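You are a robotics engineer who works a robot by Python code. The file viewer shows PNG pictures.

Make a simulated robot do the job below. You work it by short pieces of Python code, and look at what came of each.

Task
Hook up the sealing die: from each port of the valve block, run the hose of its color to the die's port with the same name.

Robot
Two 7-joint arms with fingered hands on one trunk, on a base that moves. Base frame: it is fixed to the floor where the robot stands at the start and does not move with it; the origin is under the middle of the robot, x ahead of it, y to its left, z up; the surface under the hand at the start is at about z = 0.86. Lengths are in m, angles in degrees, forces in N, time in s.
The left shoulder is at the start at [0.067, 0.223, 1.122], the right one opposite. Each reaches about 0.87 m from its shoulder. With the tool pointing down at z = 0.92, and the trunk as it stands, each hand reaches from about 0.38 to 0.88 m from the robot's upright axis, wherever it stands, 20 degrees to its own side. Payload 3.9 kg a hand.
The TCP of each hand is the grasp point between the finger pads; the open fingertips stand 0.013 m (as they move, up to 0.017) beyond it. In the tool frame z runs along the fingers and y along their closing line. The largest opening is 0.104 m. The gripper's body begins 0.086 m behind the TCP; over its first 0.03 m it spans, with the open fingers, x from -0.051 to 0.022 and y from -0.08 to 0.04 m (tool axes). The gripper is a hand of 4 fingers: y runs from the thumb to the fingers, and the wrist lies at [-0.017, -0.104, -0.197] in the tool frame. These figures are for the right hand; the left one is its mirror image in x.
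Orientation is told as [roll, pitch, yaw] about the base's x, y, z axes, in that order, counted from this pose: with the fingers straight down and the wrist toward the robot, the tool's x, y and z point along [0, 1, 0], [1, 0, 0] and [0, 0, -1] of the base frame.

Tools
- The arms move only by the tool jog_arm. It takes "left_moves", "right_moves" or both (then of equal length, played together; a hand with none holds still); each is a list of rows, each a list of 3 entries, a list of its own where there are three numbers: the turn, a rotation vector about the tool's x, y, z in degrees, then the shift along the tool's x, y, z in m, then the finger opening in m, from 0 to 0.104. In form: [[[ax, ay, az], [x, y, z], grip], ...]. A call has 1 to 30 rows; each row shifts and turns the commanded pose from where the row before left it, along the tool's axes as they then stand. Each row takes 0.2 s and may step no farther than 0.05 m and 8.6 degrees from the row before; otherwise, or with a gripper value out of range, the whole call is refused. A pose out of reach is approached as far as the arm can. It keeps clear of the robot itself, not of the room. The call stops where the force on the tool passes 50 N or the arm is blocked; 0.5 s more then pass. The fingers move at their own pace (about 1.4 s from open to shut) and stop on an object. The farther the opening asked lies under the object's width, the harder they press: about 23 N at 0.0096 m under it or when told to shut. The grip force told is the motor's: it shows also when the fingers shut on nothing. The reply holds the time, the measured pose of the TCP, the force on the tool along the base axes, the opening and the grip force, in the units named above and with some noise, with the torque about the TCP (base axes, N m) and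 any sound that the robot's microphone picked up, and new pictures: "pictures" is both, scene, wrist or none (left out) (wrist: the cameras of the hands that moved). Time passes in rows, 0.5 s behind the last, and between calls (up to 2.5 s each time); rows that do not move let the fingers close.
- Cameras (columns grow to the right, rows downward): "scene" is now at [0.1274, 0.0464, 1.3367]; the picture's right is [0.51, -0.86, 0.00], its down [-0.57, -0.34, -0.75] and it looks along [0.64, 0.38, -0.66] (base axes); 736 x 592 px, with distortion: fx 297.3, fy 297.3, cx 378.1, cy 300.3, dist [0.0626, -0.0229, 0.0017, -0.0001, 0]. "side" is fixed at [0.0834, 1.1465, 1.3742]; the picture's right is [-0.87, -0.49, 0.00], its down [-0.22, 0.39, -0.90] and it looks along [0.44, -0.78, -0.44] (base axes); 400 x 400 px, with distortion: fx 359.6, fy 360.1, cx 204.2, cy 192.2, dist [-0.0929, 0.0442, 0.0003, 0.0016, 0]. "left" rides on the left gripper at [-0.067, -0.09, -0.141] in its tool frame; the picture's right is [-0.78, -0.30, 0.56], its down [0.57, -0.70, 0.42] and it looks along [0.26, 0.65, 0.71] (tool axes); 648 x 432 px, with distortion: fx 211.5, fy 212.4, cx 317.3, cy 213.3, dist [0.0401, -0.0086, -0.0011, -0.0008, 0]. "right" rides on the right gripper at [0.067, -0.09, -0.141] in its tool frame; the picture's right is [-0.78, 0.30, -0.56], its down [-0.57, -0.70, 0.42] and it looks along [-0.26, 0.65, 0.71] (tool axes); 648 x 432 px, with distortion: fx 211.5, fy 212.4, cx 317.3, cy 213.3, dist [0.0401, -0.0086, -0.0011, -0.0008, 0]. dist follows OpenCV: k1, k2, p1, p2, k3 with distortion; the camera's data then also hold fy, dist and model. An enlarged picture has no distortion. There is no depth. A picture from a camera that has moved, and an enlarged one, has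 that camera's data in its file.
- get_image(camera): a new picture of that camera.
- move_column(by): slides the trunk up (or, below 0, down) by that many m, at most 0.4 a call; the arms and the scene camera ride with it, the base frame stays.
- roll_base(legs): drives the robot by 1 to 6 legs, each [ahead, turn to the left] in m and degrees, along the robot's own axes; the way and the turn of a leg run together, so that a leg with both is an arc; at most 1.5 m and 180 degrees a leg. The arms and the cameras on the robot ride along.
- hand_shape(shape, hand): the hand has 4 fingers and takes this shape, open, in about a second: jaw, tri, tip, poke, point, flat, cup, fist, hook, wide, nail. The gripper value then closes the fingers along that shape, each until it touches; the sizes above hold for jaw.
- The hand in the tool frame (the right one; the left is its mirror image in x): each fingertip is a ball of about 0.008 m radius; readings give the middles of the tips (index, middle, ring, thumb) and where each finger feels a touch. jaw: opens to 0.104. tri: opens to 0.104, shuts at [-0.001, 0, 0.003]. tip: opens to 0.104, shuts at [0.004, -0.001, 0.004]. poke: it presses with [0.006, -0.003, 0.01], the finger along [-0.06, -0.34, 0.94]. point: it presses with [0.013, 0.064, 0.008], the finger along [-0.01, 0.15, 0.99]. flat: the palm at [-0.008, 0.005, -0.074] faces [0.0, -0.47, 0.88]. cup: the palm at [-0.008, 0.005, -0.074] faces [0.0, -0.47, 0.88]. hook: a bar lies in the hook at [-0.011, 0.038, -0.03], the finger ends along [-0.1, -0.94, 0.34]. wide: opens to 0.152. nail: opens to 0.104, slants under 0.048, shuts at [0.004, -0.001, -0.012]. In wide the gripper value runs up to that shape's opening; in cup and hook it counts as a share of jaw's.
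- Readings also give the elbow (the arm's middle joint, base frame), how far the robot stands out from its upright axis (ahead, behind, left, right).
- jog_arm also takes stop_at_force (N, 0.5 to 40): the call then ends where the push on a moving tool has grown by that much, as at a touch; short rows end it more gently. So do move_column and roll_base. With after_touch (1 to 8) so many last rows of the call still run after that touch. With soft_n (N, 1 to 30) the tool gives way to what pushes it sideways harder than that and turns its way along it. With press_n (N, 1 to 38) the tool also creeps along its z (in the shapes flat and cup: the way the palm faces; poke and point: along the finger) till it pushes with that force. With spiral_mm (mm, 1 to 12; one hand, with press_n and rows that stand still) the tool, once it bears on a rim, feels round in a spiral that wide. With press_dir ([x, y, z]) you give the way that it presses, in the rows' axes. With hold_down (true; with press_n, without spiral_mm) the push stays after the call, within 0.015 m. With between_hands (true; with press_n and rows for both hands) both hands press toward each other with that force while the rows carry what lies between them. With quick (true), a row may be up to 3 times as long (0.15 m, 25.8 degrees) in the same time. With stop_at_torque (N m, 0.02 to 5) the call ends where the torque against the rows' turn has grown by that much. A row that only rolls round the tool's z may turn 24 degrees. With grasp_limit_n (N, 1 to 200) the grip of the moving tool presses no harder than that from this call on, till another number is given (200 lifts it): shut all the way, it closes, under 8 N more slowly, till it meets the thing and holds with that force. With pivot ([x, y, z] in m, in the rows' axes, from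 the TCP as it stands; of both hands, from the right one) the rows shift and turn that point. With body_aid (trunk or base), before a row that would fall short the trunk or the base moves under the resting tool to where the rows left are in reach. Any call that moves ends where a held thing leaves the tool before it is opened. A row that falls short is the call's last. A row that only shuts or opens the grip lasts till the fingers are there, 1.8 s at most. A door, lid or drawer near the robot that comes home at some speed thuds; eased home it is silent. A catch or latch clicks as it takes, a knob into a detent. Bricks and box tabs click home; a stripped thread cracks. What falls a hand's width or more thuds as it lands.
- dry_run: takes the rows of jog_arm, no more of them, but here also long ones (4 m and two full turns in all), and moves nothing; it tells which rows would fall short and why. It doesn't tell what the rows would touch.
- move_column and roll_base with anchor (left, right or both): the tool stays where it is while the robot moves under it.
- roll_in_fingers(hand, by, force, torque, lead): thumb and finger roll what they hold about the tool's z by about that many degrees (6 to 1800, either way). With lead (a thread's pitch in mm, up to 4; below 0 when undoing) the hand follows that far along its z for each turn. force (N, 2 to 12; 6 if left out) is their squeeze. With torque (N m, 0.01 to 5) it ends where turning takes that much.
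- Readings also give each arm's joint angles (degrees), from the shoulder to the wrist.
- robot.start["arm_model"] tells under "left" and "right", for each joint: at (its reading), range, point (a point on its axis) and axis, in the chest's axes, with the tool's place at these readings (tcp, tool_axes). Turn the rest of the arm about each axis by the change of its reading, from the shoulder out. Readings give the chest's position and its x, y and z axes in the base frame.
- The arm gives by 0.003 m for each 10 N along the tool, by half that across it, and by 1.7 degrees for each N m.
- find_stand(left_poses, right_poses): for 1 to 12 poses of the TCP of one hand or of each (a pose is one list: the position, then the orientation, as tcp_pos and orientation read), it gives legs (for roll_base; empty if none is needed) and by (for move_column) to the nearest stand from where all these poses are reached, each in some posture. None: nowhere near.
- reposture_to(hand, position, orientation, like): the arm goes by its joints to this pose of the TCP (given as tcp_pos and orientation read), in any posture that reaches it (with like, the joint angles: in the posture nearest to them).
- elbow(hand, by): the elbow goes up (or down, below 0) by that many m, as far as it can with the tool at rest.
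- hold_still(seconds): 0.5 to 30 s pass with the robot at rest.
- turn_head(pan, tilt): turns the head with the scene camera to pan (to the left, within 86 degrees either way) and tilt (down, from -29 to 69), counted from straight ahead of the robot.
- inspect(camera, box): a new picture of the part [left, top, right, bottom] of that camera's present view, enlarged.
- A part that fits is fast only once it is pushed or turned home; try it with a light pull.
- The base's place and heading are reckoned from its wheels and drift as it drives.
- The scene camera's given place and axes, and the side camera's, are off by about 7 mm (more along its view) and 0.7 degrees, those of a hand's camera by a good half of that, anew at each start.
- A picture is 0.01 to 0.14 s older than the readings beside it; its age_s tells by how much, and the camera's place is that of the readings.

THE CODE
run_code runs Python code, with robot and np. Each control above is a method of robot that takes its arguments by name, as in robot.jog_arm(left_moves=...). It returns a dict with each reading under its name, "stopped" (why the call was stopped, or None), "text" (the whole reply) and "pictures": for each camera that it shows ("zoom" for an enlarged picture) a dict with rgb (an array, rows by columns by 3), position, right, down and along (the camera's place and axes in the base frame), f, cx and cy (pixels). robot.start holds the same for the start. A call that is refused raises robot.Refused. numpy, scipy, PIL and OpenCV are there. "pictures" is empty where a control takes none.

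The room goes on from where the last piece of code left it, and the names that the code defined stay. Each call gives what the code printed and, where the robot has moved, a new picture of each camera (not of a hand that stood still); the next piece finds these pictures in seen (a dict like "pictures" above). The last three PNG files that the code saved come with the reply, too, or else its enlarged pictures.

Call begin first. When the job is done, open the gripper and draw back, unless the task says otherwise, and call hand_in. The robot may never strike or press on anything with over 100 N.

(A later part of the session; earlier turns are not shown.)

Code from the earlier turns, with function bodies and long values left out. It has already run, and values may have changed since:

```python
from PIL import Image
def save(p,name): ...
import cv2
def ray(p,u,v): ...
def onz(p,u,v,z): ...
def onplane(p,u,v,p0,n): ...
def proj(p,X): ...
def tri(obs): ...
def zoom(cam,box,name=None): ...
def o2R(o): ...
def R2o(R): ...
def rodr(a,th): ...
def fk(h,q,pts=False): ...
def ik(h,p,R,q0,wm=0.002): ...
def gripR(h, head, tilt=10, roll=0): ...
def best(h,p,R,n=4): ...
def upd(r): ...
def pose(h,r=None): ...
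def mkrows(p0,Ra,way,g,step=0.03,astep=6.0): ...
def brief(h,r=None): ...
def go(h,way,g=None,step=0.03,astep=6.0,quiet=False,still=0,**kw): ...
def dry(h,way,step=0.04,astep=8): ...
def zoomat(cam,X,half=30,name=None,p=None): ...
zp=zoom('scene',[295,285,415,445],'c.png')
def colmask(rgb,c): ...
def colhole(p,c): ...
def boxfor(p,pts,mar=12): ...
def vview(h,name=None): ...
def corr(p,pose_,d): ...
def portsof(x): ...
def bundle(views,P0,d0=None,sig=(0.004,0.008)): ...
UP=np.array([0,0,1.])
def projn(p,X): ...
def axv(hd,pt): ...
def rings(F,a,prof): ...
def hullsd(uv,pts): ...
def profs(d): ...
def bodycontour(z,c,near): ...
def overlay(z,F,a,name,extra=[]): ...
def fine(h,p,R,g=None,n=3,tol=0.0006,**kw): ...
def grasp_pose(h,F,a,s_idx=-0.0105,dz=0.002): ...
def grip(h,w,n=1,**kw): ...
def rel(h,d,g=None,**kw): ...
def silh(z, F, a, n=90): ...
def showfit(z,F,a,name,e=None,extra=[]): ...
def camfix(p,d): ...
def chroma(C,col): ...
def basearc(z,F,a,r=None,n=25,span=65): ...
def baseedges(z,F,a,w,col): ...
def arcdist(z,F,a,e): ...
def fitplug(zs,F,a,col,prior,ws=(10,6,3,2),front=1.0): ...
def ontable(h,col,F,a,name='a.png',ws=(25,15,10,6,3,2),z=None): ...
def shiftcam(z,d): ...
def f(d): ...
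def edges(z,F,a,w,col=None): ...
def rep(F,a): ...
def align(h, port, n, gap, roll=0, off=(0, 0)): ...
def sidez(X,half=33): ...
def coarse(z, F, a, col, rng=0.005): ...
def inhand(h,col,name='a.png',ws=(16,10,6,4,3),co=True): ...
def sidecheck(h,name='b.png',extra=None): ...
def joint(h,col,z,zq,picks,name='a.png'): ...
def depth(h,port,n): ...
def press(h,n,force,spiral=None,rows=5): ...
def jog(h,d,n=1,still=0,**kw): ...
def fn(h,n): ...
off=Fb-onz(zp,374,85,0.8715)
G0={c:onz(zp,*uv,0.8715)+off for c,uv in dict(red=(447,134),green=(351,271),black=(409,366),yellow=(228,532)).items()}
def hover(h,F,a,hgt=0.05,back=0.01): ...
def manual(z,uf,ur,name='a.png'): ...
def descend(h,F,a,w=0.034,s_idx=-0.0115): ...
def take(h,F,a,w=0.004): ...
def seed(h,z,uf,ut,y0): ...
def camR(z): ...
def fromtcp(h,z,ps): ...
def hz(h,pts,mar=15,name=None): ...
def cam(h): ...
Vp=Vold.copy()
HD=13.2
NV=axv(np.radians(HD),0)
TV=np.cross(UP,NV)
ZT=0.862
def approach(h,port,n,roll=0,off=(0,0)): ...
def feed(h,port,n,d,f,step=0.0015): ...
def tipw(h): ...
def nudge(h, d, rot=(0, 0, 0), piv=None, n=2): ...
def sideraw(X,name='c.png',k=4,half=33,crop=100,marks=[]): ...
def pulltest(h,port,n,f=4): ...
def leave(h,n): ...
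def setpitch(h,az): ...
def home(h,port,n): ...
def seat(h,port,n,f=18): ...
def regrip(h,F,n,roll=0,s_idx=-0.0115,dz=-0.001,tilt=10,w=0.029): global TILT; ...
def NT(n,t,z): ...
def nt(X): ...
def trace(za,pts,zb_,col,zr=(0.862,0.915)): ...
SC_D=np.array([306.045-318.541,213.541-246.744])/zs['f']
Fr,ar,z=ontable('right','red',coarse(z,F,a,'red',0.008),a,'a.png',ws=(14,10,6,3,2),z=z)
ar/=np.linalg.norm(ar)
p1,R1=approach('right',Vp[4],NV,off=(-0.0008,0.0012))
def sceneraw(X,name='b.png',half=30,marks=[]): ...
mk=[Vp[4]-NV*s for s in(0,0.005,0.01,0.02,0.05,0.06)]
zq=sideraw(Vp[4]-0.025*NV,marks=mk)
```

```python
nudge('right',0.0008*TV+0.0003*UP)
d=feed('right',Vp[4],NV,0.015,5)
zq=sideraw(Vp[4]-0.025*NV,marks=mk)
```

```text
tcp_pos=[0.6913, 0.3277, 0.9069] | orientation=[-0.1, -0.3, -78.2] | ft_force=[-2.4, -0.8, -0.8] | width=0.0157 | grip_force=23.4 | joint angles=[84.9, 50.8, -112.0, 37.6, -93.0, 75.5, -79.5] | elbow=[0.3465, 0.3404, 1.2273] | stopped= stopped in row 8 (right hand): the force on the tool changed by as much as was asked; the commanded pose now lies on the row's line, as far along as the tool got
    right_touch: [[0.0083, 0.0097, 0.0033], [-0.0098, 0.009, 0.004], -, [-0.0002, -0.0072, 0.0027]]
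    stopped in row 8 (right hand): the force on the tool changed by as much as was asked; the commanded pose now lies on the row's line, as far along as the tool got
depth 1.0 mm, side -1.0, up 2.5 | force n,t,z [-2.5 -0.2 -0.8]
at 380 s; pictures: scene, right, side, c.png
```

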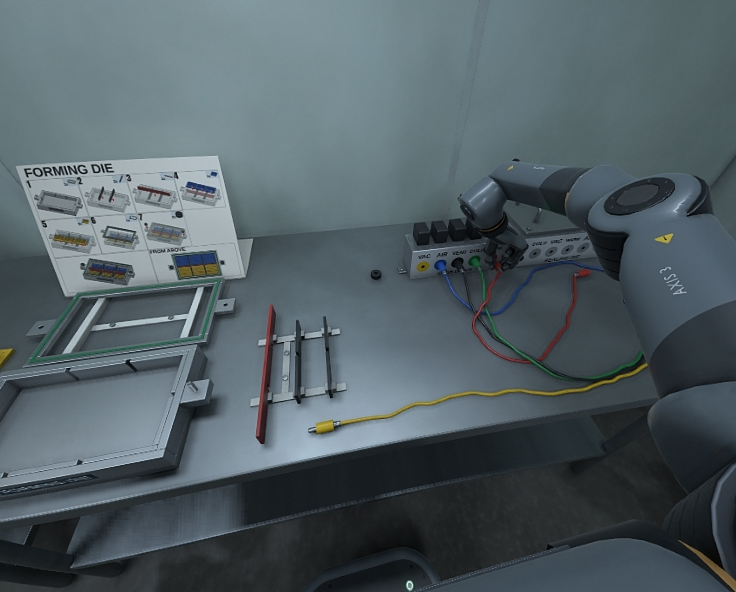

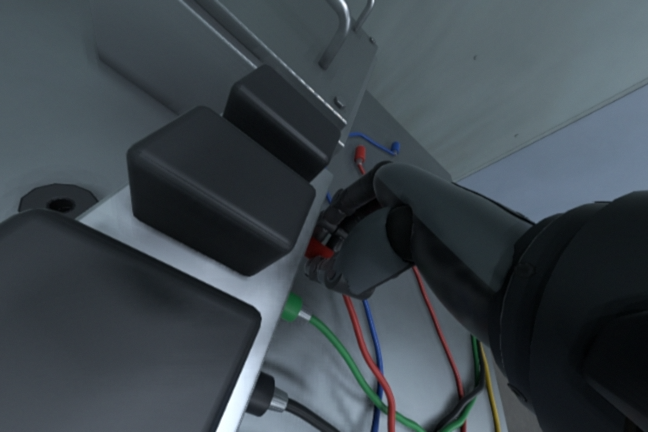

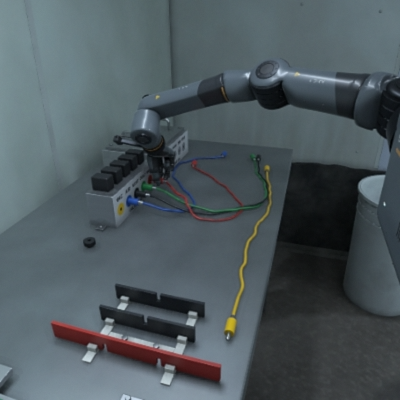

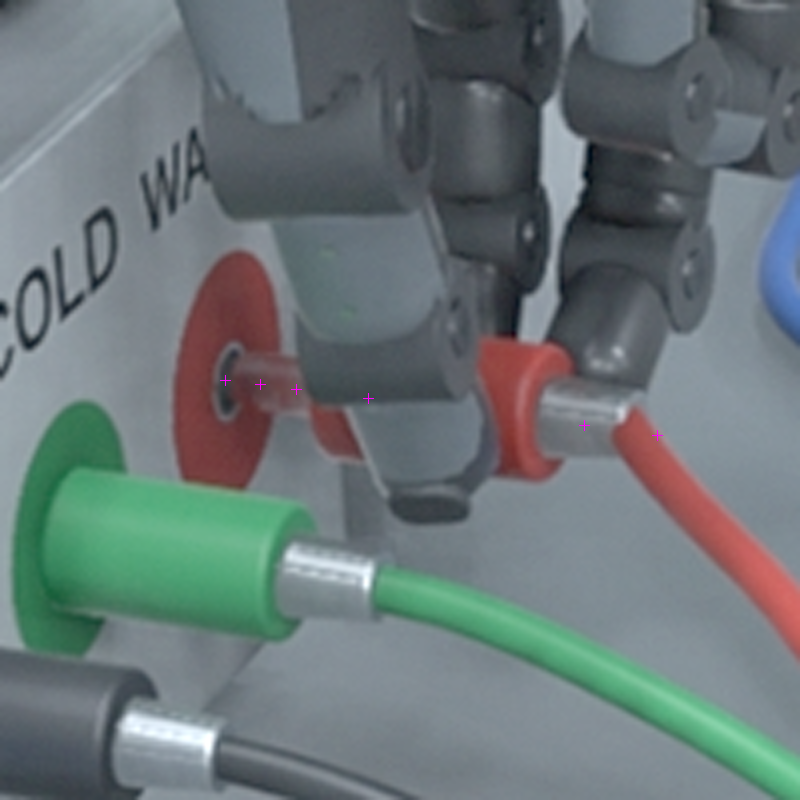

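```python
nudge('right',-0.003*NV);nudge('right',0.0016*TV+0.0002*UP)
d=feed('right',Vp[4],NV,0.012,5)
zq=sideraw(Vp[4]-0.025*NV,marks=mk)
```

```text
tcp_pos=[0.6967, 0.327, 0.906] | orientation=[-0.1, -0.1, -78.1] | ft_force=[-2.1, 0.1, 1.3] | width=0.0149 | grip_force=22.7 | joint angles=[84.2, 49.4, -111.6, 34.8, -92.7, 75.3, -80.8] | elbow=[0.3497, 0.3465, 1.2217] | stopped= stopped in row 8 (right hand): the force on the tool changed by as much as was asked; the commanded pose now lies on the row's line, as far along as the tool got
    right_touch: [[0.0081, 0.0094, 0.0028], [-0.0101, 0.0084, 0.0028], -, [-0.0004, -0.009, 0.0032]]
    stopped in row 8 (right hand): the force on the tool changed by as much as was asked; the commanded pose now lies on the row's line, as far along as the tool got
depth 6.1 mm, side -2.8, up 1.6 | force n,t,z [-2.   0.6  1.3]
at 384 s; pictures: scene, right, side, c.png
```

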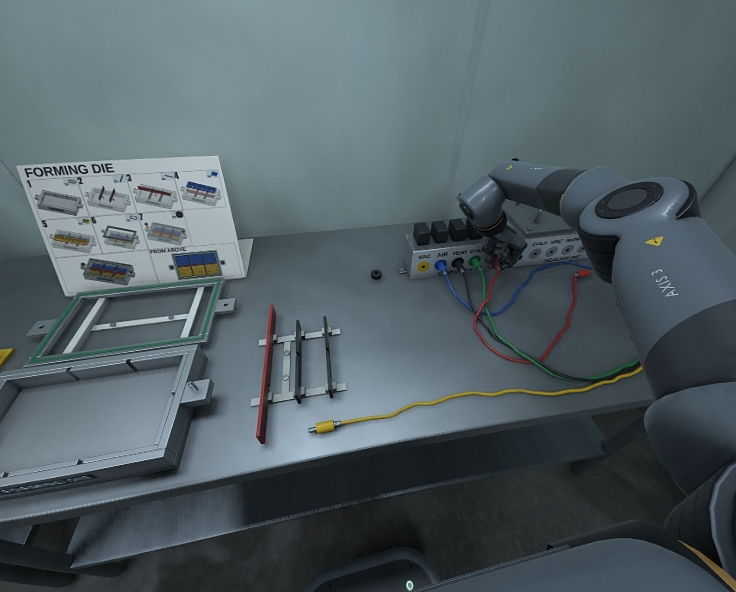

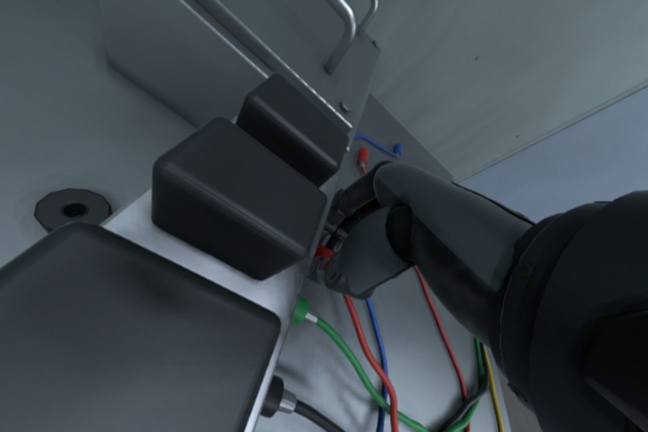

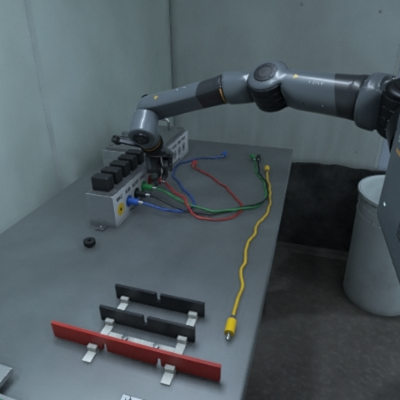

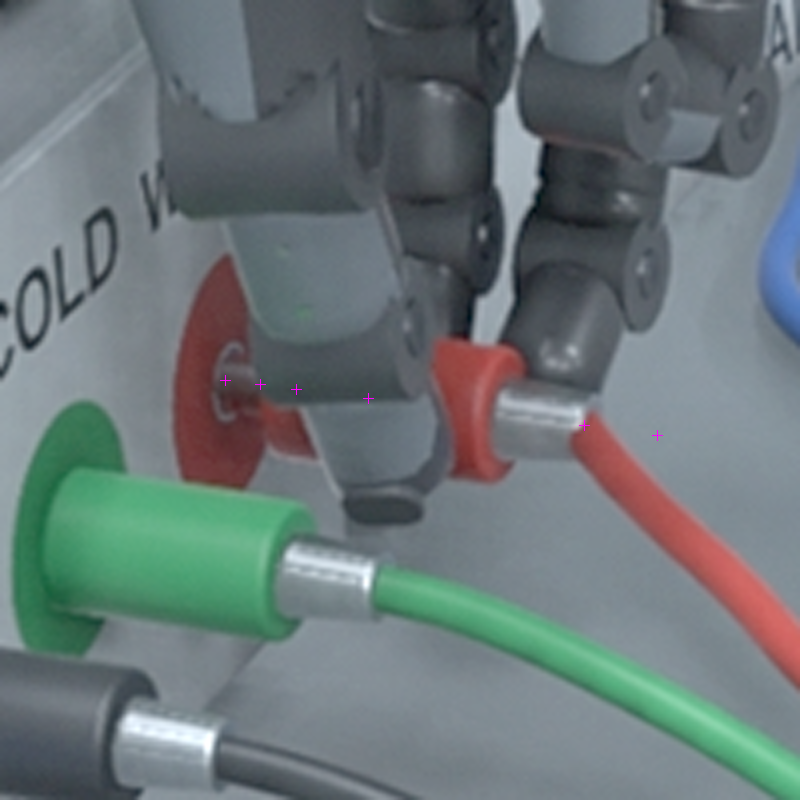

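```python
print('snap:',home('right',Vp[4],NV))
zq=sideraw(Vp[4]-0.025*NV,marks=[Vp[4]-NV*s for s in(0,0.041)]+[Vp[3]-0.041*NV])
```

```text
depth 6.1 mm, side -2.8, up 1.6 | force n,t,z [-2.   0.6  1.3]
tcp_pos=[0.7045, 0.3299, 0.9057] | orientation=[-0.4, -0.3, -78.2] | ft_force=[-12.0, -0.9, 0.3] | width=0.0141 | grip_force=23.0 | joint angles=[82.6, 45.2, -110.6, 26.6, -91.8, 75.9, -84.9] | elbow=[0.3532, 0.3658, 1.2085] | stopped= None
    right_touch: [[0.0082, 0.0081, 0.003], [-0.01, 0.0089, 0.0033], -, [-0.0012, -0.0094, 0.0034]]
    heard: snap
depth 14.3 mm, side -1.8, up 1.1 | force n,t,z [-11.9   1.9   0.3]
snap: True
at 387 s; pictures: scene, right, side, c.png
```

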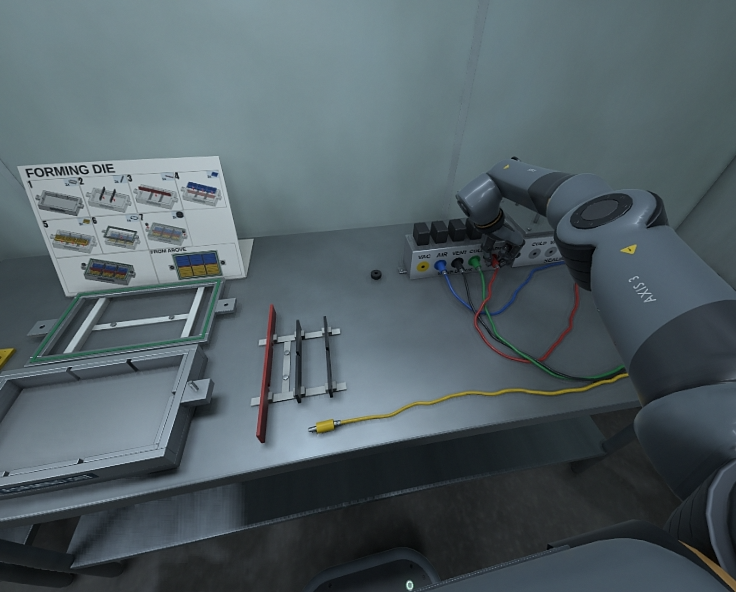

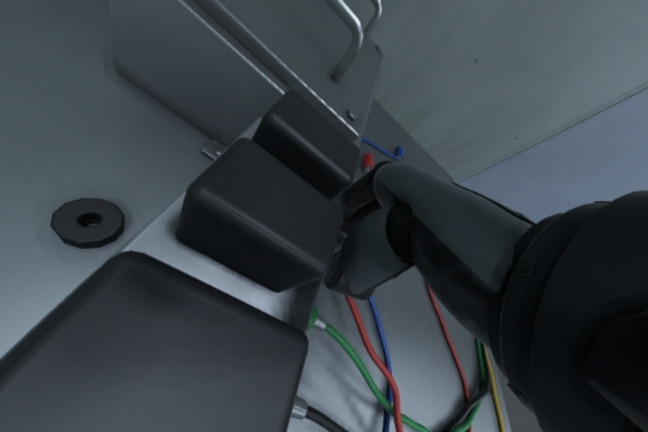

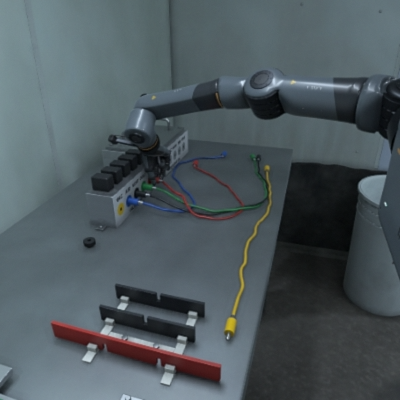

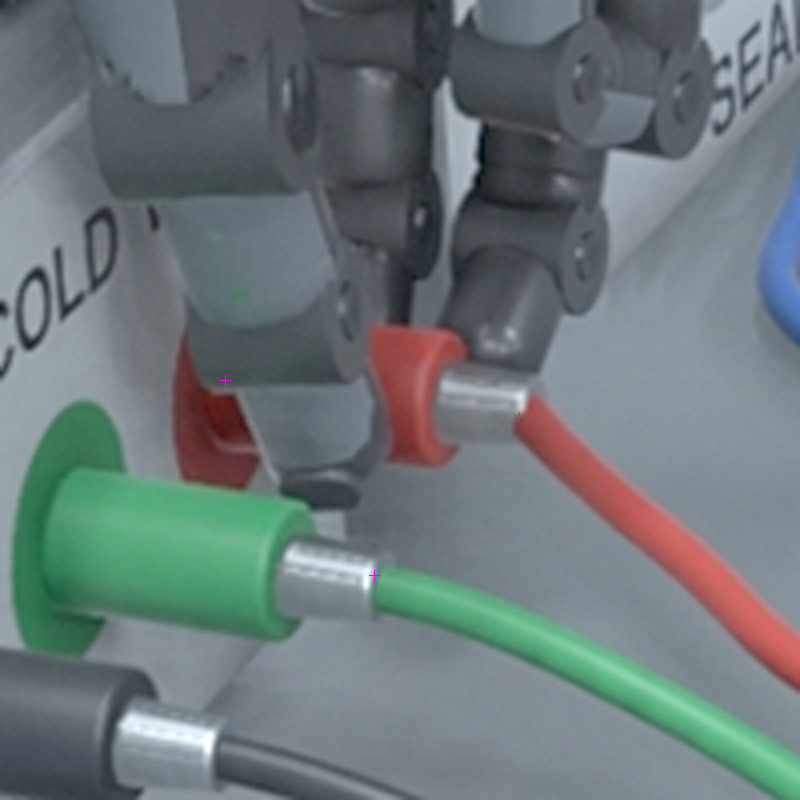

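```python
seat('right',Vp[4],NV,16)
if pulltest('right',Vp[4],NV):
    leave('right',NV)
    p,R=pose('right');go('right',[(p-0.03*NV,gripR('right',HD+5,10))],quiet=True)
    z=hz('right',[Vp[4]+0.015*NV,Vp[4]-0.06*NV,Vp[2]-0.04*NV,Vp[2]],10,'b.png')
    ph,Rh=hover('right',G0['yellow'],TV,0.07)
    way=[(np.array([0.5,0.5,1.0]),gripR('right',60)),(ph+0.03*UP,Rh),(ph,Rh)];dry('right',way)
```

```text
depth 14.6 mm, side -1.9, up 1.1 | force n,t,z [-12.7   2.7   0.6]
depth 15.7 mm, side -1.6, up 2.5 | force n,t,z [-15.4   3.2   0.3]
depth 16.5 mm, side -2.1, up 2.0 | force n,t,z [-19.1   4.    0.1]
depth 15.0 mm, side -1.5, up 1.3 | force n,t,z [ 4.4 -1.4  1. ]
holds
15 every row is in reach
right fingertips at the last pose, as now bent (base frame): [[0.276, 0.716, 0.945], [0.28, 0.697, 0.945], [0.257, 0.67, 1.001], [0.234, 0.697, 0.945]]
at 404 s; pictures: scene, right, side, b.png
```

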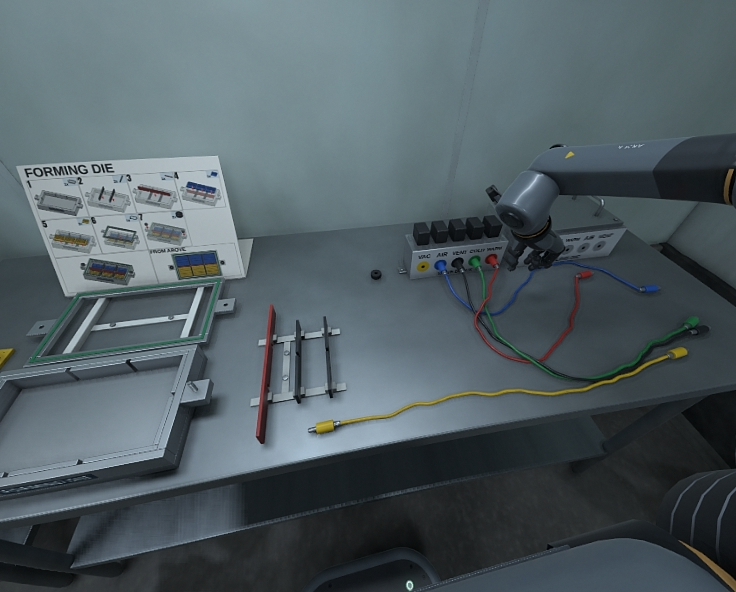

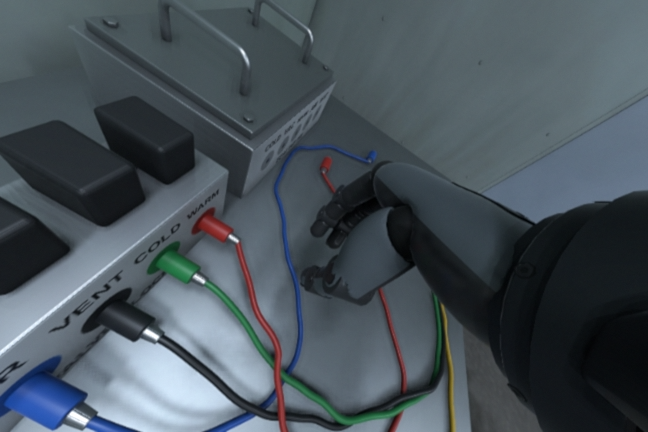

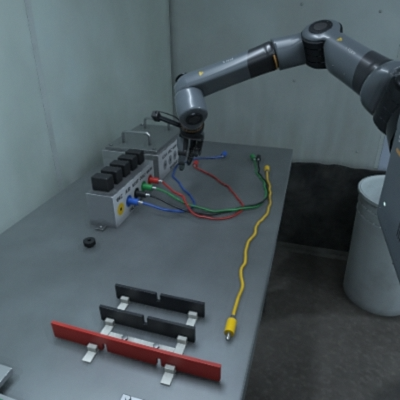

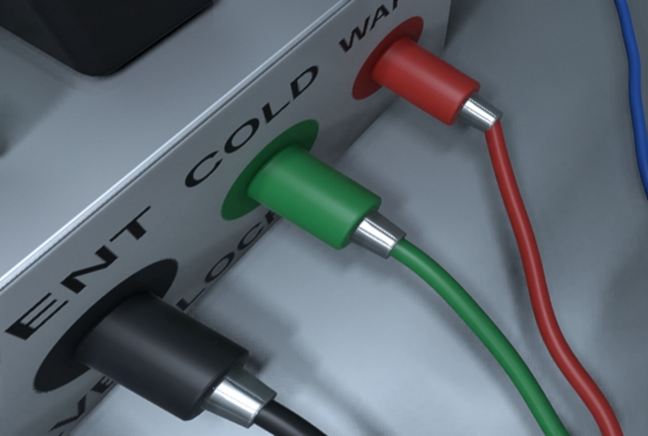

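```python
go('right',way,0.034)
F=G0['yellow'];z=hz('right',[F+0.015*TV,F-0.035*TV],25)
Fy,ay,z=ontable('right','yellow',coarse(z,F,TV,'yellow',0.008),TV,'a.png',ws=(14,10,6,3,2),z=z)
ay[2]=0;ay/=np.linalg.norm(ay);TILT=3
pg,Rg=grasp_pose('right',Fy,ay,s_idx=-0.0105,dz=0);dry('right',[(pg,Rg)])
```

```text
tcp_pos=[0.2598, 0.7044, 0.9495] | orientation=[1.7, 0.0, 13.4] | ft_force=[-0.3, -0.3, 0.7] | width=0.0337 | grip_force=0.0 | joint angles=[111.3, 39.5, -99.9, 131.4, -117.8, 75.3, -55.7] | elbow=[0.3269, 0.4328, 1.3468] | stopped= None
yellow F [0.2567 0.732  0.8708] head 104.9 pitch -0.9
2 every row is in reach
right fingertips at the last pose, as now bent (base frame): [[0.28, 0.728, 0.869], [0.285, 0.708, 0.869], [0.26, 0.679, 0.925], [0.233, 0.706, 0.87]]
at 409 s; pictures: scene, right, side, a.png
```

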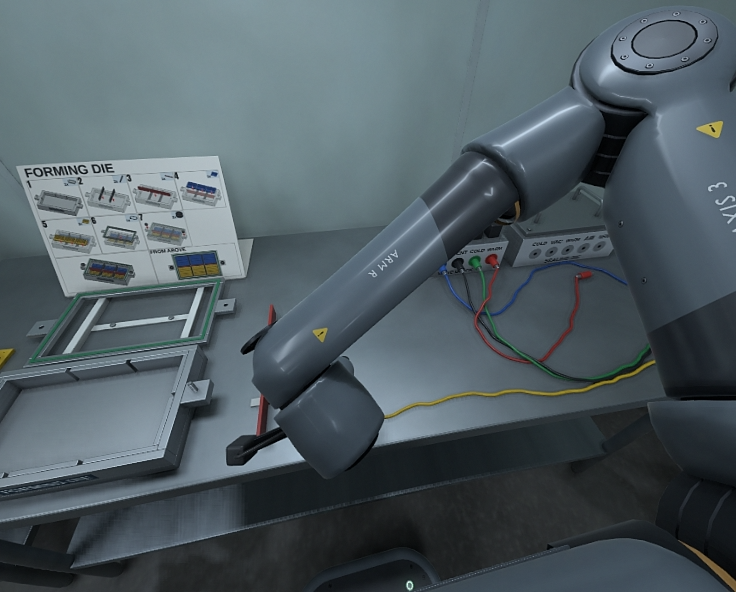

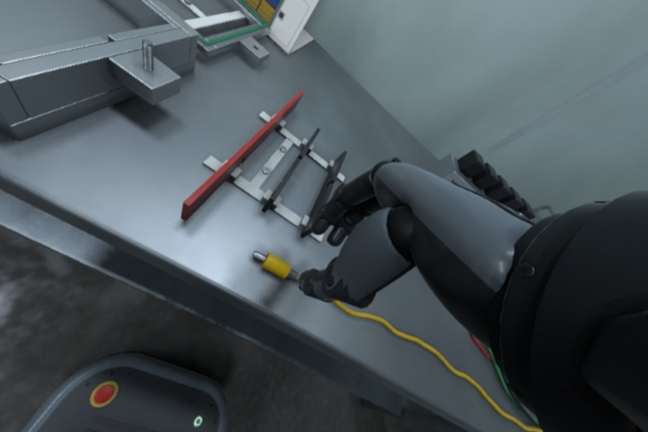

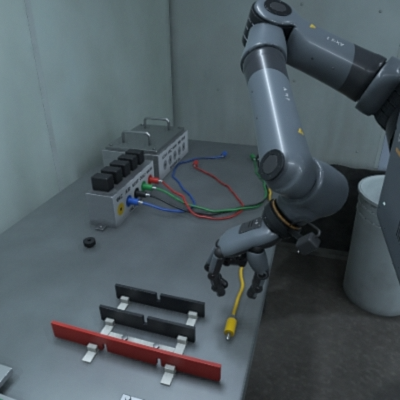

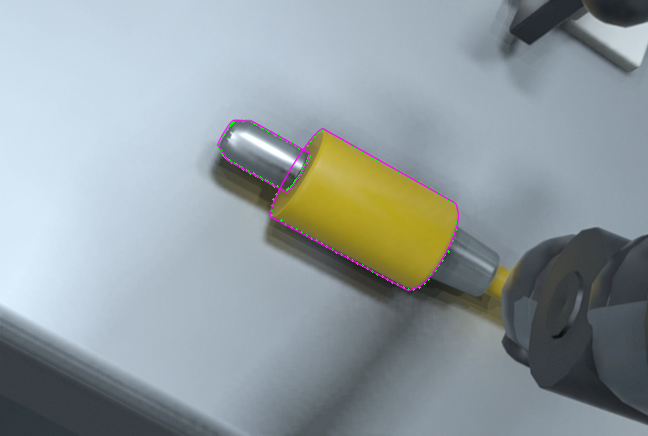

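```python
z=hz('right',[NT(0.47,0.61,0.87),NT(0.47,0.68,0.9),NT(0.52,0.6,0.9),Fy],14,'a.png')
print(nt(Fy));print([nt(onz(zp,*uv,zz_)+off) for uv,zz_ in [((281,423),0.868),((275,403),0.9),((165,441),0.868),((153,412),0.9),((337,392),0.864)]])
zq=sidez(NT(0.46,0.63,0.88),40);save(zq,'b.png')
```

```text
[0.4171 0.6541 0.8708]
[array([0.4651, 0.6255, 0.8679]), array([0.4595, 0.6253, 0.8999]), array([0.466 , 0.6851, 0.8679]), array([0.4656, 0.6852, 0.8999]), array([0.4796, 0.5948, 0.8639])]
at 410 s; pictures: scene, side, a.png, b.png
```

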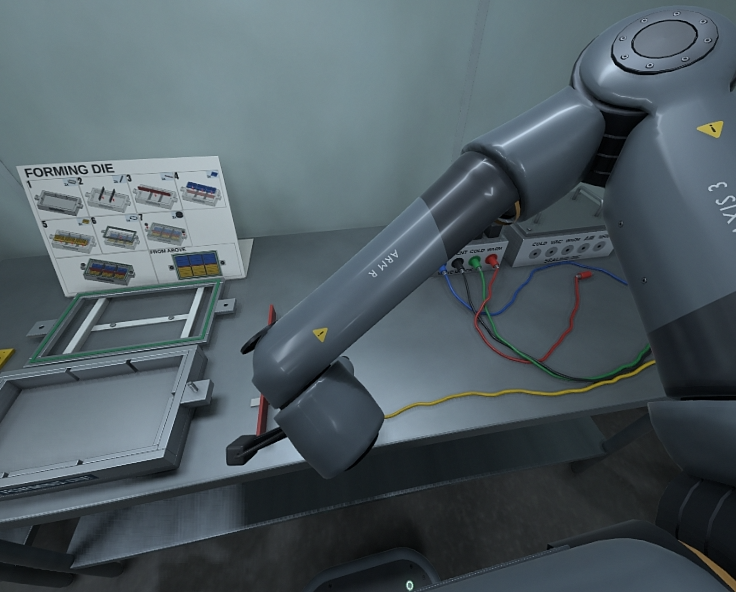

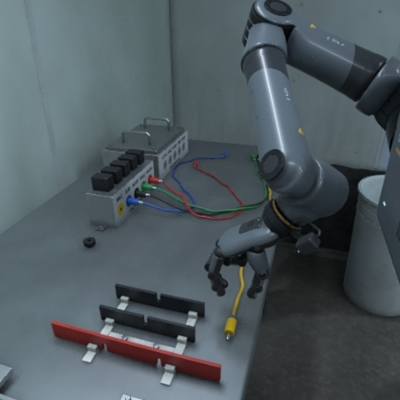

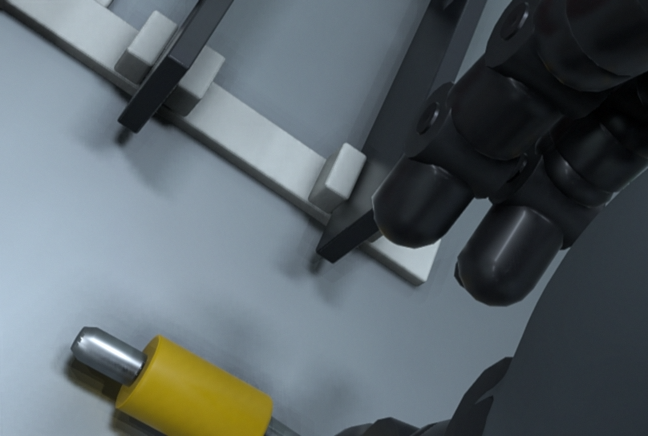

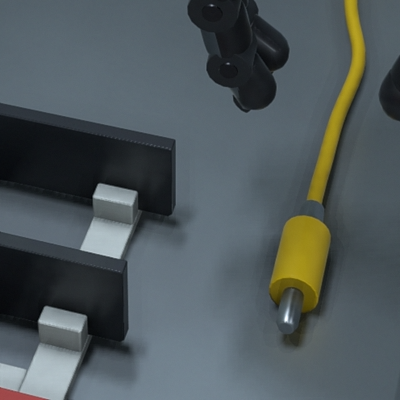

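```python
go('right',[(NT(0.42,0.53,0.95),gripR('right',HD+90,3))],0.018,quiet=True)
z=hz('right',[NT(0.42,0.62,0.865),NT(0.42,0.52,0.865)],30,'a.png')
m=colmask(z['rgb'],'yellow');vv,uu=np.nonzero(m);P=np.array([nt(onz(z,u,v,ZT+0.003)) for u,v in zip(uu[::7],vv[::7])])
for t in np.arange(0.52,0.61,0.01):
    s=np.abs(P[:,1]-t)<0.004
    if s.any(): print(round(t,2),P[s,0].mean().round(4),s.sum())
```

```text
0.52 0.4177 89
0.53 0.4175 90
0.54 0.4182 91
0.55 0.4192 93
0.56 0.4199 100
0.57 0.4199 99
0.58 0.4203 95
0.59 0.4203 109
0.6 0.4204 113
at 412 s; pictures: scene, right, side, a.png
```

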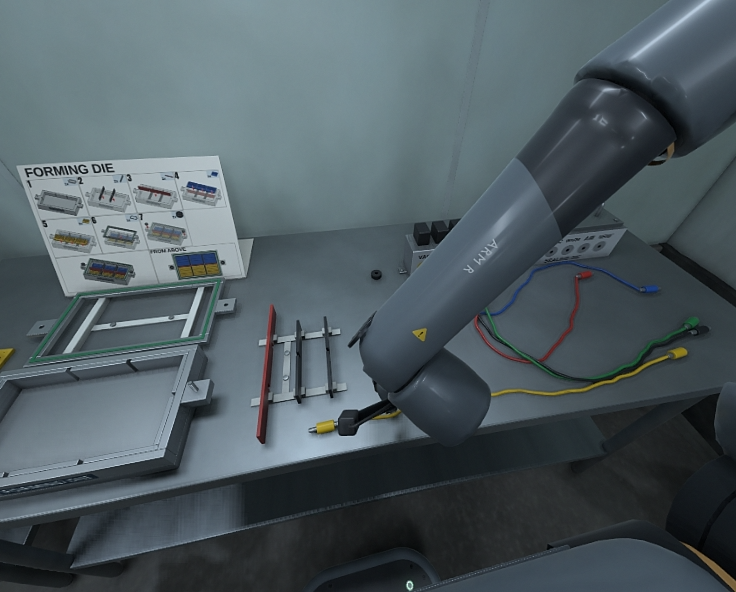

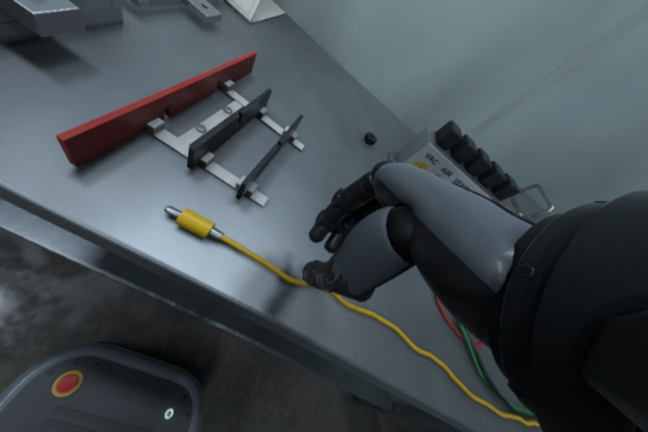

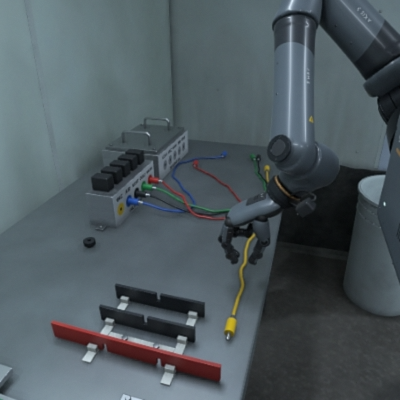

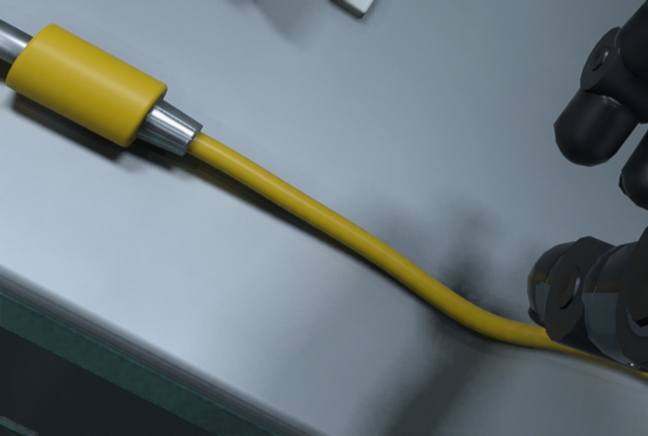

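```python
Rp=gripR('right',HD+90,2);pp=NT(0.419,0.589,0.8745)
fine('right',pp+0.05*UP,Rp,0.016)
go('right',[(pp-0.004*UP,Rp)],step=0.004,stop_at_force=2.5)
zq=sidez(NT(0.44,0.60,0.88),40);save(zq,'a.png')
r=grip('right',0.0,3,grasp_limit_n=10);brief('right')
p,R=pose('right')
go('right',[(p+0.012*UP-0.02*TV,R),(p+0.012*UP-0.07*TV+0.012*NV,R),(p+0.004*UP-0.10*TV+0.035*NV,gripR('right',HD+90,2))],step=0.006)
zq=sidez(NT(0.44,0.56,0.88),45);save(zq,'b.png')
```

```text
tcp_pos=[0.2723, 0.6719, 0.8726] | orientation=[2.2, 0.0, 13.2] | ft_force=[-0.6, -0.6, 0.9] | width=0.0177 | grip_force=0.0 | joint angles=[119.5, 26.1, -120.0, 129.8, -127.7, 61.6, -35.4] | elbow=[0.3103, 0.5025, 1.3634] | stopped= stopped in row 14 (right hand): the force on the tool changed by as much as was asked; the commanded pose now lies on the row's line, as far along as the tool got
    right_touch: [-, [-0.0162, 0.0126, 0.0121], -, -]
    stopped in row 14 (right hand): the force on the tool changed by as much as was asked; the commanded pose now lies on the row's line, as far along as the tool got
tcp_pos=[0.272, 0.6716, 0.8749] | orientation=[2.2, 0.0, 13.2] | ft_force=[1.5, 0.0, 2.5] | mean force=[0.06, 0.06, 1.31] | width=0.0001 | grip_force=0.2 | joint angles=[119.7, 26.3, -120.0, 129.9, -127.7, 61.6, -35.4] | elbow=[0.3067, 0.5017, 1.3605] | stopped= None
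    right_touch: [-, [-0.0154, 0.0048, 0.0129], -, -]
tcp_pos=[0.3286, 0.5822, 0.8775] | orientation=[2.2, 0.1, 13.2] | ft_force=[-0.4, 0.4, -0.9] | width=0.0001 | grip_force=10.1 | joint angles=[123.5, 42.6, -136.3, 137.2, -142.4, 51.8, -37.1] | elbow=[0.3063, 0.4162, 1.3904] | stopped= None
at 424 s; pictures: scene, right, side, a.png, b.png
```

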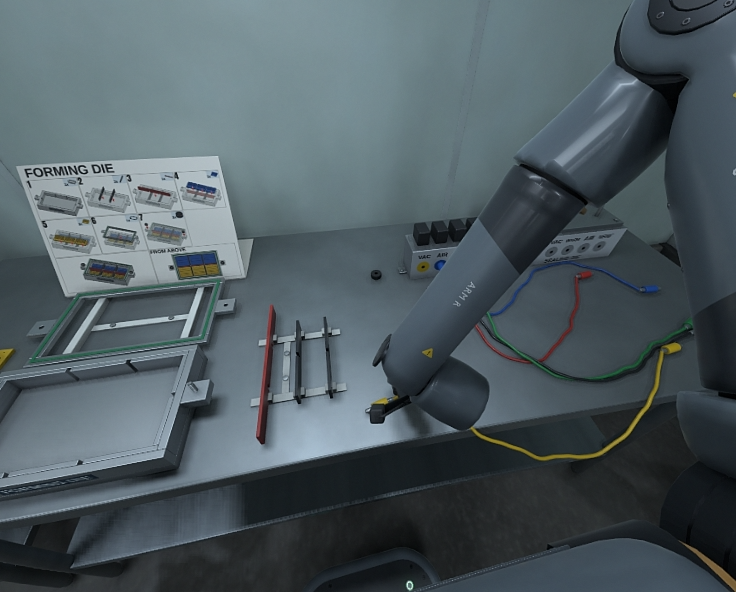

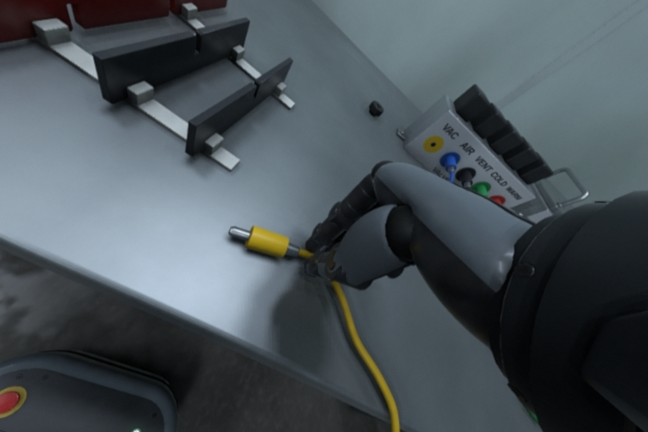

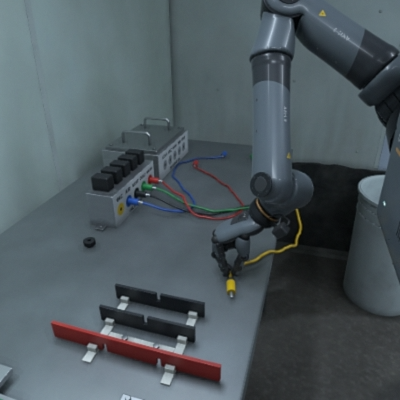

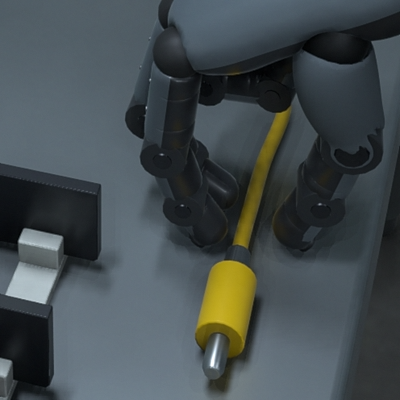

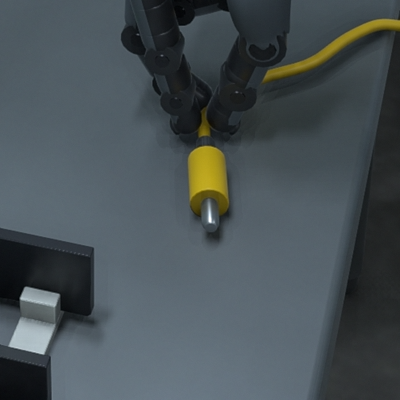

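```python
go('right',[(NT(0.50,0.485,0.888),gripR('right',HD+80,2)),(NT(0.58,0.48,0.888),gripR('right',HD+55,2)),(NT(0.635,0.49,0.879),gripR('right',HD+40,2))],step=0.008,astep=3)
```

```text
tcp_pos=[0.5055, 0.6217, 0.8792] | orientation=[2.0, -0.1, -36.8] | ft_force=[-0.1, -0.3, -0.2] | width=0.0001 | grip_force=9.9 | joint angles=[107.1, 38.1, -123.1, 90.3, -101.5, 65.8, -50.9] | elbow=[0.3399, 0.4291, 1.3143] | stopped= None
at 430 s; pictures: scene, right, side
```

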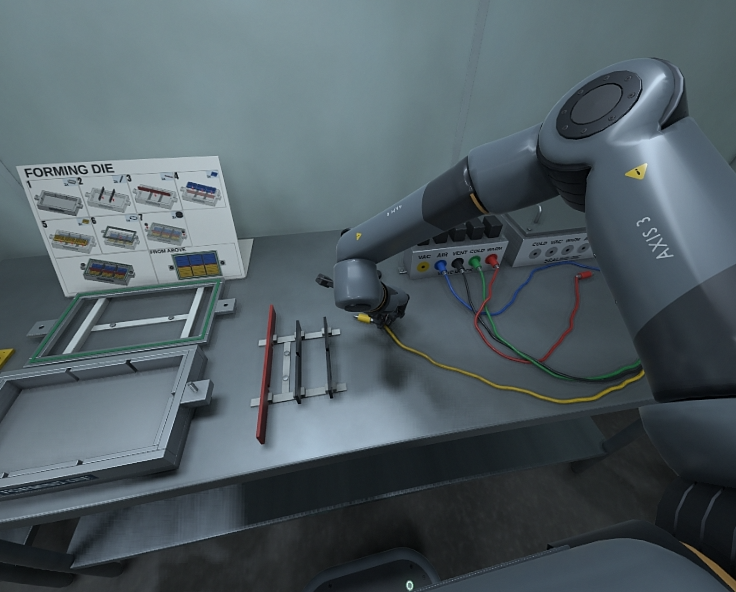

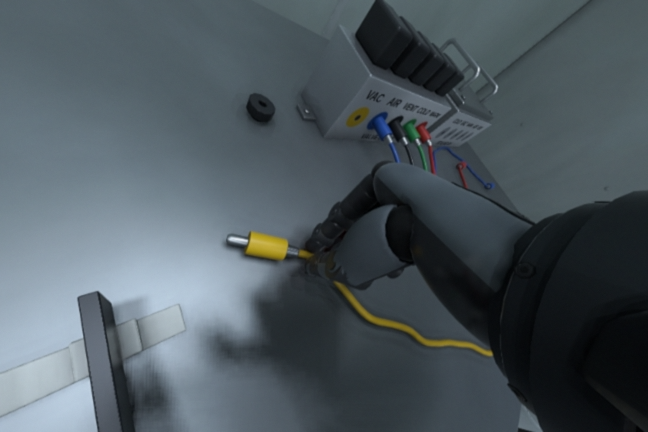

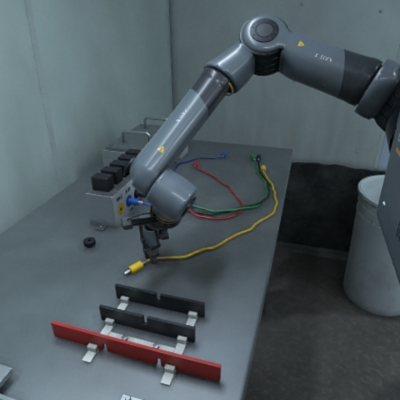

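```python
grip('right',0.03,2,grasp_limit_n=200);rel('right',0.06*UP,quiet=True)
upd(robot.elbow(hand='right',by=-0.06));brief('right')
c=cam('right');m=colmask(c['rgb'],'yellow');m=cv2.morphologyEx(m,cv2.MORPH_OPEN,np.ones((9,9),np.uint8));n_,lab,stats,cen=cv2.connectedComponentsWithStats(m)
k=1+np.argmin([np.linalg.norm(cc-[280,260]) for cc in cen[1:]]);C=onz(c,*cen[k],ZT+0.009);print(cen[k],nt(C))
a=axv(np.radians(HD+62),0);F=C+0.015*a
ph,Rh=hover('right',F,a,0.06);go('right',[(ph,Rh)],0.034)
z=hz('right',[F+0.015*a,F-0.035*a],25)
Fy,ay,z=ontable('right','yellow',coarse(z,F,a,'yellow',0.008),a,'a.png',ws=(20,14,10,6,3,2),z=z)
```

```text
tcp_pos=[0.5035, 0.6203, 0.9397] | orientation=[1.9, -0.2, -36.9] | ft_force=[0.3, 0.0, -0.5] | width=0.0284 | grip_force=0.1 | joint angles=[96.4, 50.6, -99.7, 95.9, -111.9, 83.4, -59.1] | elbow=[0.3456, 0.3645, 1.288] | stopped= None
[242.833  264.1317] [0.6571 0.5317 0.871 ]
tcp_pos=[0.517, 0.655, 0.936] | orientation=[2.9, 0.2, -14.5] | ft_force=[-0.5, 0.1, 0.5] | width=0.0317 | grip_force=0.1 | joint angles=[96.0, 52.0, -99.5, 96.7, -116.7, 69.7, -75.8] | elbow=[0.3427, 0.3541, 1.2864] | stopped= None
yellow F [0.5221 0.6825 0.8709] head 72.2 pitch 1.0
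at 435 s; pictures: scene, right, side, a.png
```

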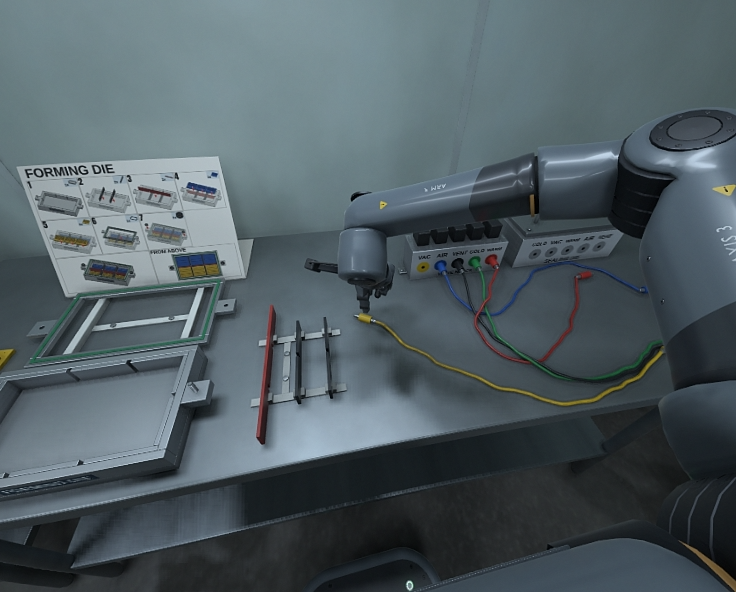

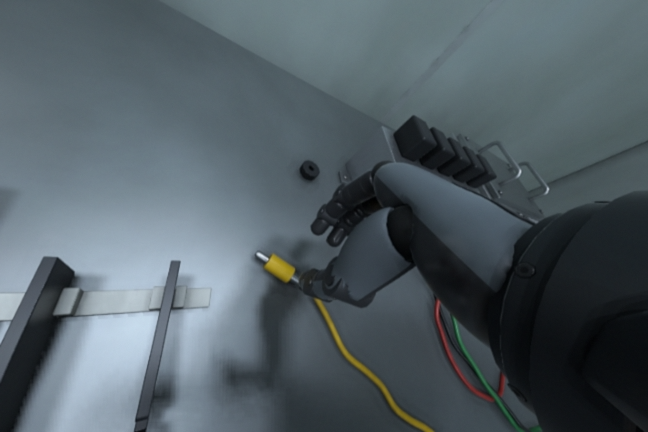

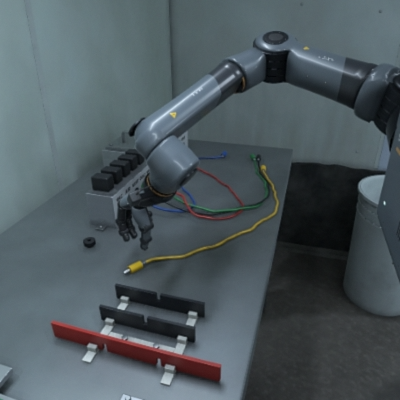

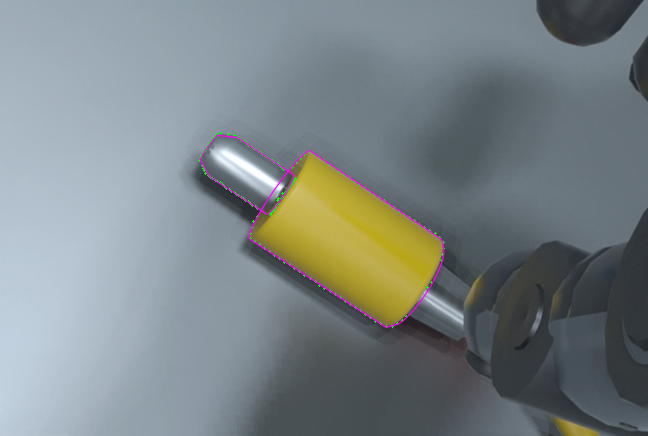

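```python
ay[2]=0;ay/=np.linalg.norm(ay)
pg,Rg=descend('right',Fy,ay,s_idx=-0.0105)
jog('right',-0.0008*UP,still=2)
take('right',Fy,ay)
r=rel('right',[0,0,0.03],step=0.008,quiet=True)
z=inhand('right','yellow','c.png',ws=(10,6,4,3))
p1,R1=align('right',Vp[0],NV,0.05,roll=-10)
go('right',[(NT(0.68,0.48,0.94),gripR('right',HD+35,3)),(p1+[0,0,0.04],R1),(p1+0.015*UP,R1)],step=0.012,astep=4)
z=inhand('right','yellow',ws=(10,6,4,3));zq=sidecheck('right')
```

```text
tcp_pos=[0.5179, 0.6653, 0.872] | orientation=[2.9, 0.0, -18.0] | ft_force=[-0.1, 1.2, 1.1] | width=0.0329 | grip_force=0.1 | joint angles=[90.5, 43.9, -101.3, 90.1, -121.4, 69.1, -68.9] | elbow=[0.3545, 0.3886, 1.2507] | stopped= stopped in row 9 (right hand): the force on the tool changed by as much as was asked; the commanded pose now lies on the row's line, as far along as the tool got
    right_touch: [-, [-0.0166, 0.0232, 0.0131], -, -]
    stopped in row 9 (right hand): the force on the tool changed by as much as was asked; the commanded pose now lies on the row's line, as far along as the tool got
expected z 0.8745195416618348
tcp_pos=[0.516, 0.6651, 0.8736] | orientation=[2.9, 0.0, -18.0] | ft_force=[-0.7, -0.8, 0.0] | mean force=[-0.03, 0.24, 0.14] | width=0.0159 | grip_force=22.9 | joint angles=[90.5, 44.1, -101.3, 90.4, -121.5, 69.1, -68.7] | elbow=[0.3544, 0.3884, 1.2521] | stopped= None
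    right_touch: [[0.0079, 0.0096, 0.0026], [-0.0112, 0.0101, 0.0026], -, [0.0002, -0.0079, 0.0018]]
held (array([0.0182, 0.0004, 0.0036]), array([ 0.9987, -0.0036,  0.0506]))
tips [[0.0079, 0.0147, 0.0039], [-0.011, 0.0163, 0.0035], [-0.0015, -0.0129, 0.0018]] y0 0.0013
in hand F [0.0183 0.     0.005 ] axis [ 0.9943 -0.0139  0.1054] tip [ 0.0332 -0.0002  0.0066] pitch in base -3.2
tcp_pos=[0.598, 0.5057, 0.9201] | orientation=[6.3, -9.7, -77.5] | ft_force=[0.6, 0.4, -0.3] | width=0.0141 | grip_force=23.1 | joint angles=[89.6, 44.8, -101.8, 67.9, -110.6, 95.8, -44.4] | elbow=[0.3537, 0.3796, 1.2513] | stopped= None
    right_touch: [[0.0082, 0.01, 0.004], [-0.0109, 0.0097, 0.0034], -, [-0.0004, -0.0076, 0.0039]]
tips [[0.0078, 0.0147, 0.0043], [-0.0114, 0.0148, 0.003], [0.0005, -0.0142, 0.0016]] y0 0.0003
in hand F [ 0.0185 -0.0003  0.0052] axis [0.9967 0.0035 0.0816] tip [ 0.0335 -0.0003  0.0064] pitch in base 1.7
at 451 s; pictures: scene, right, side, c.png, a.png, b.png
```

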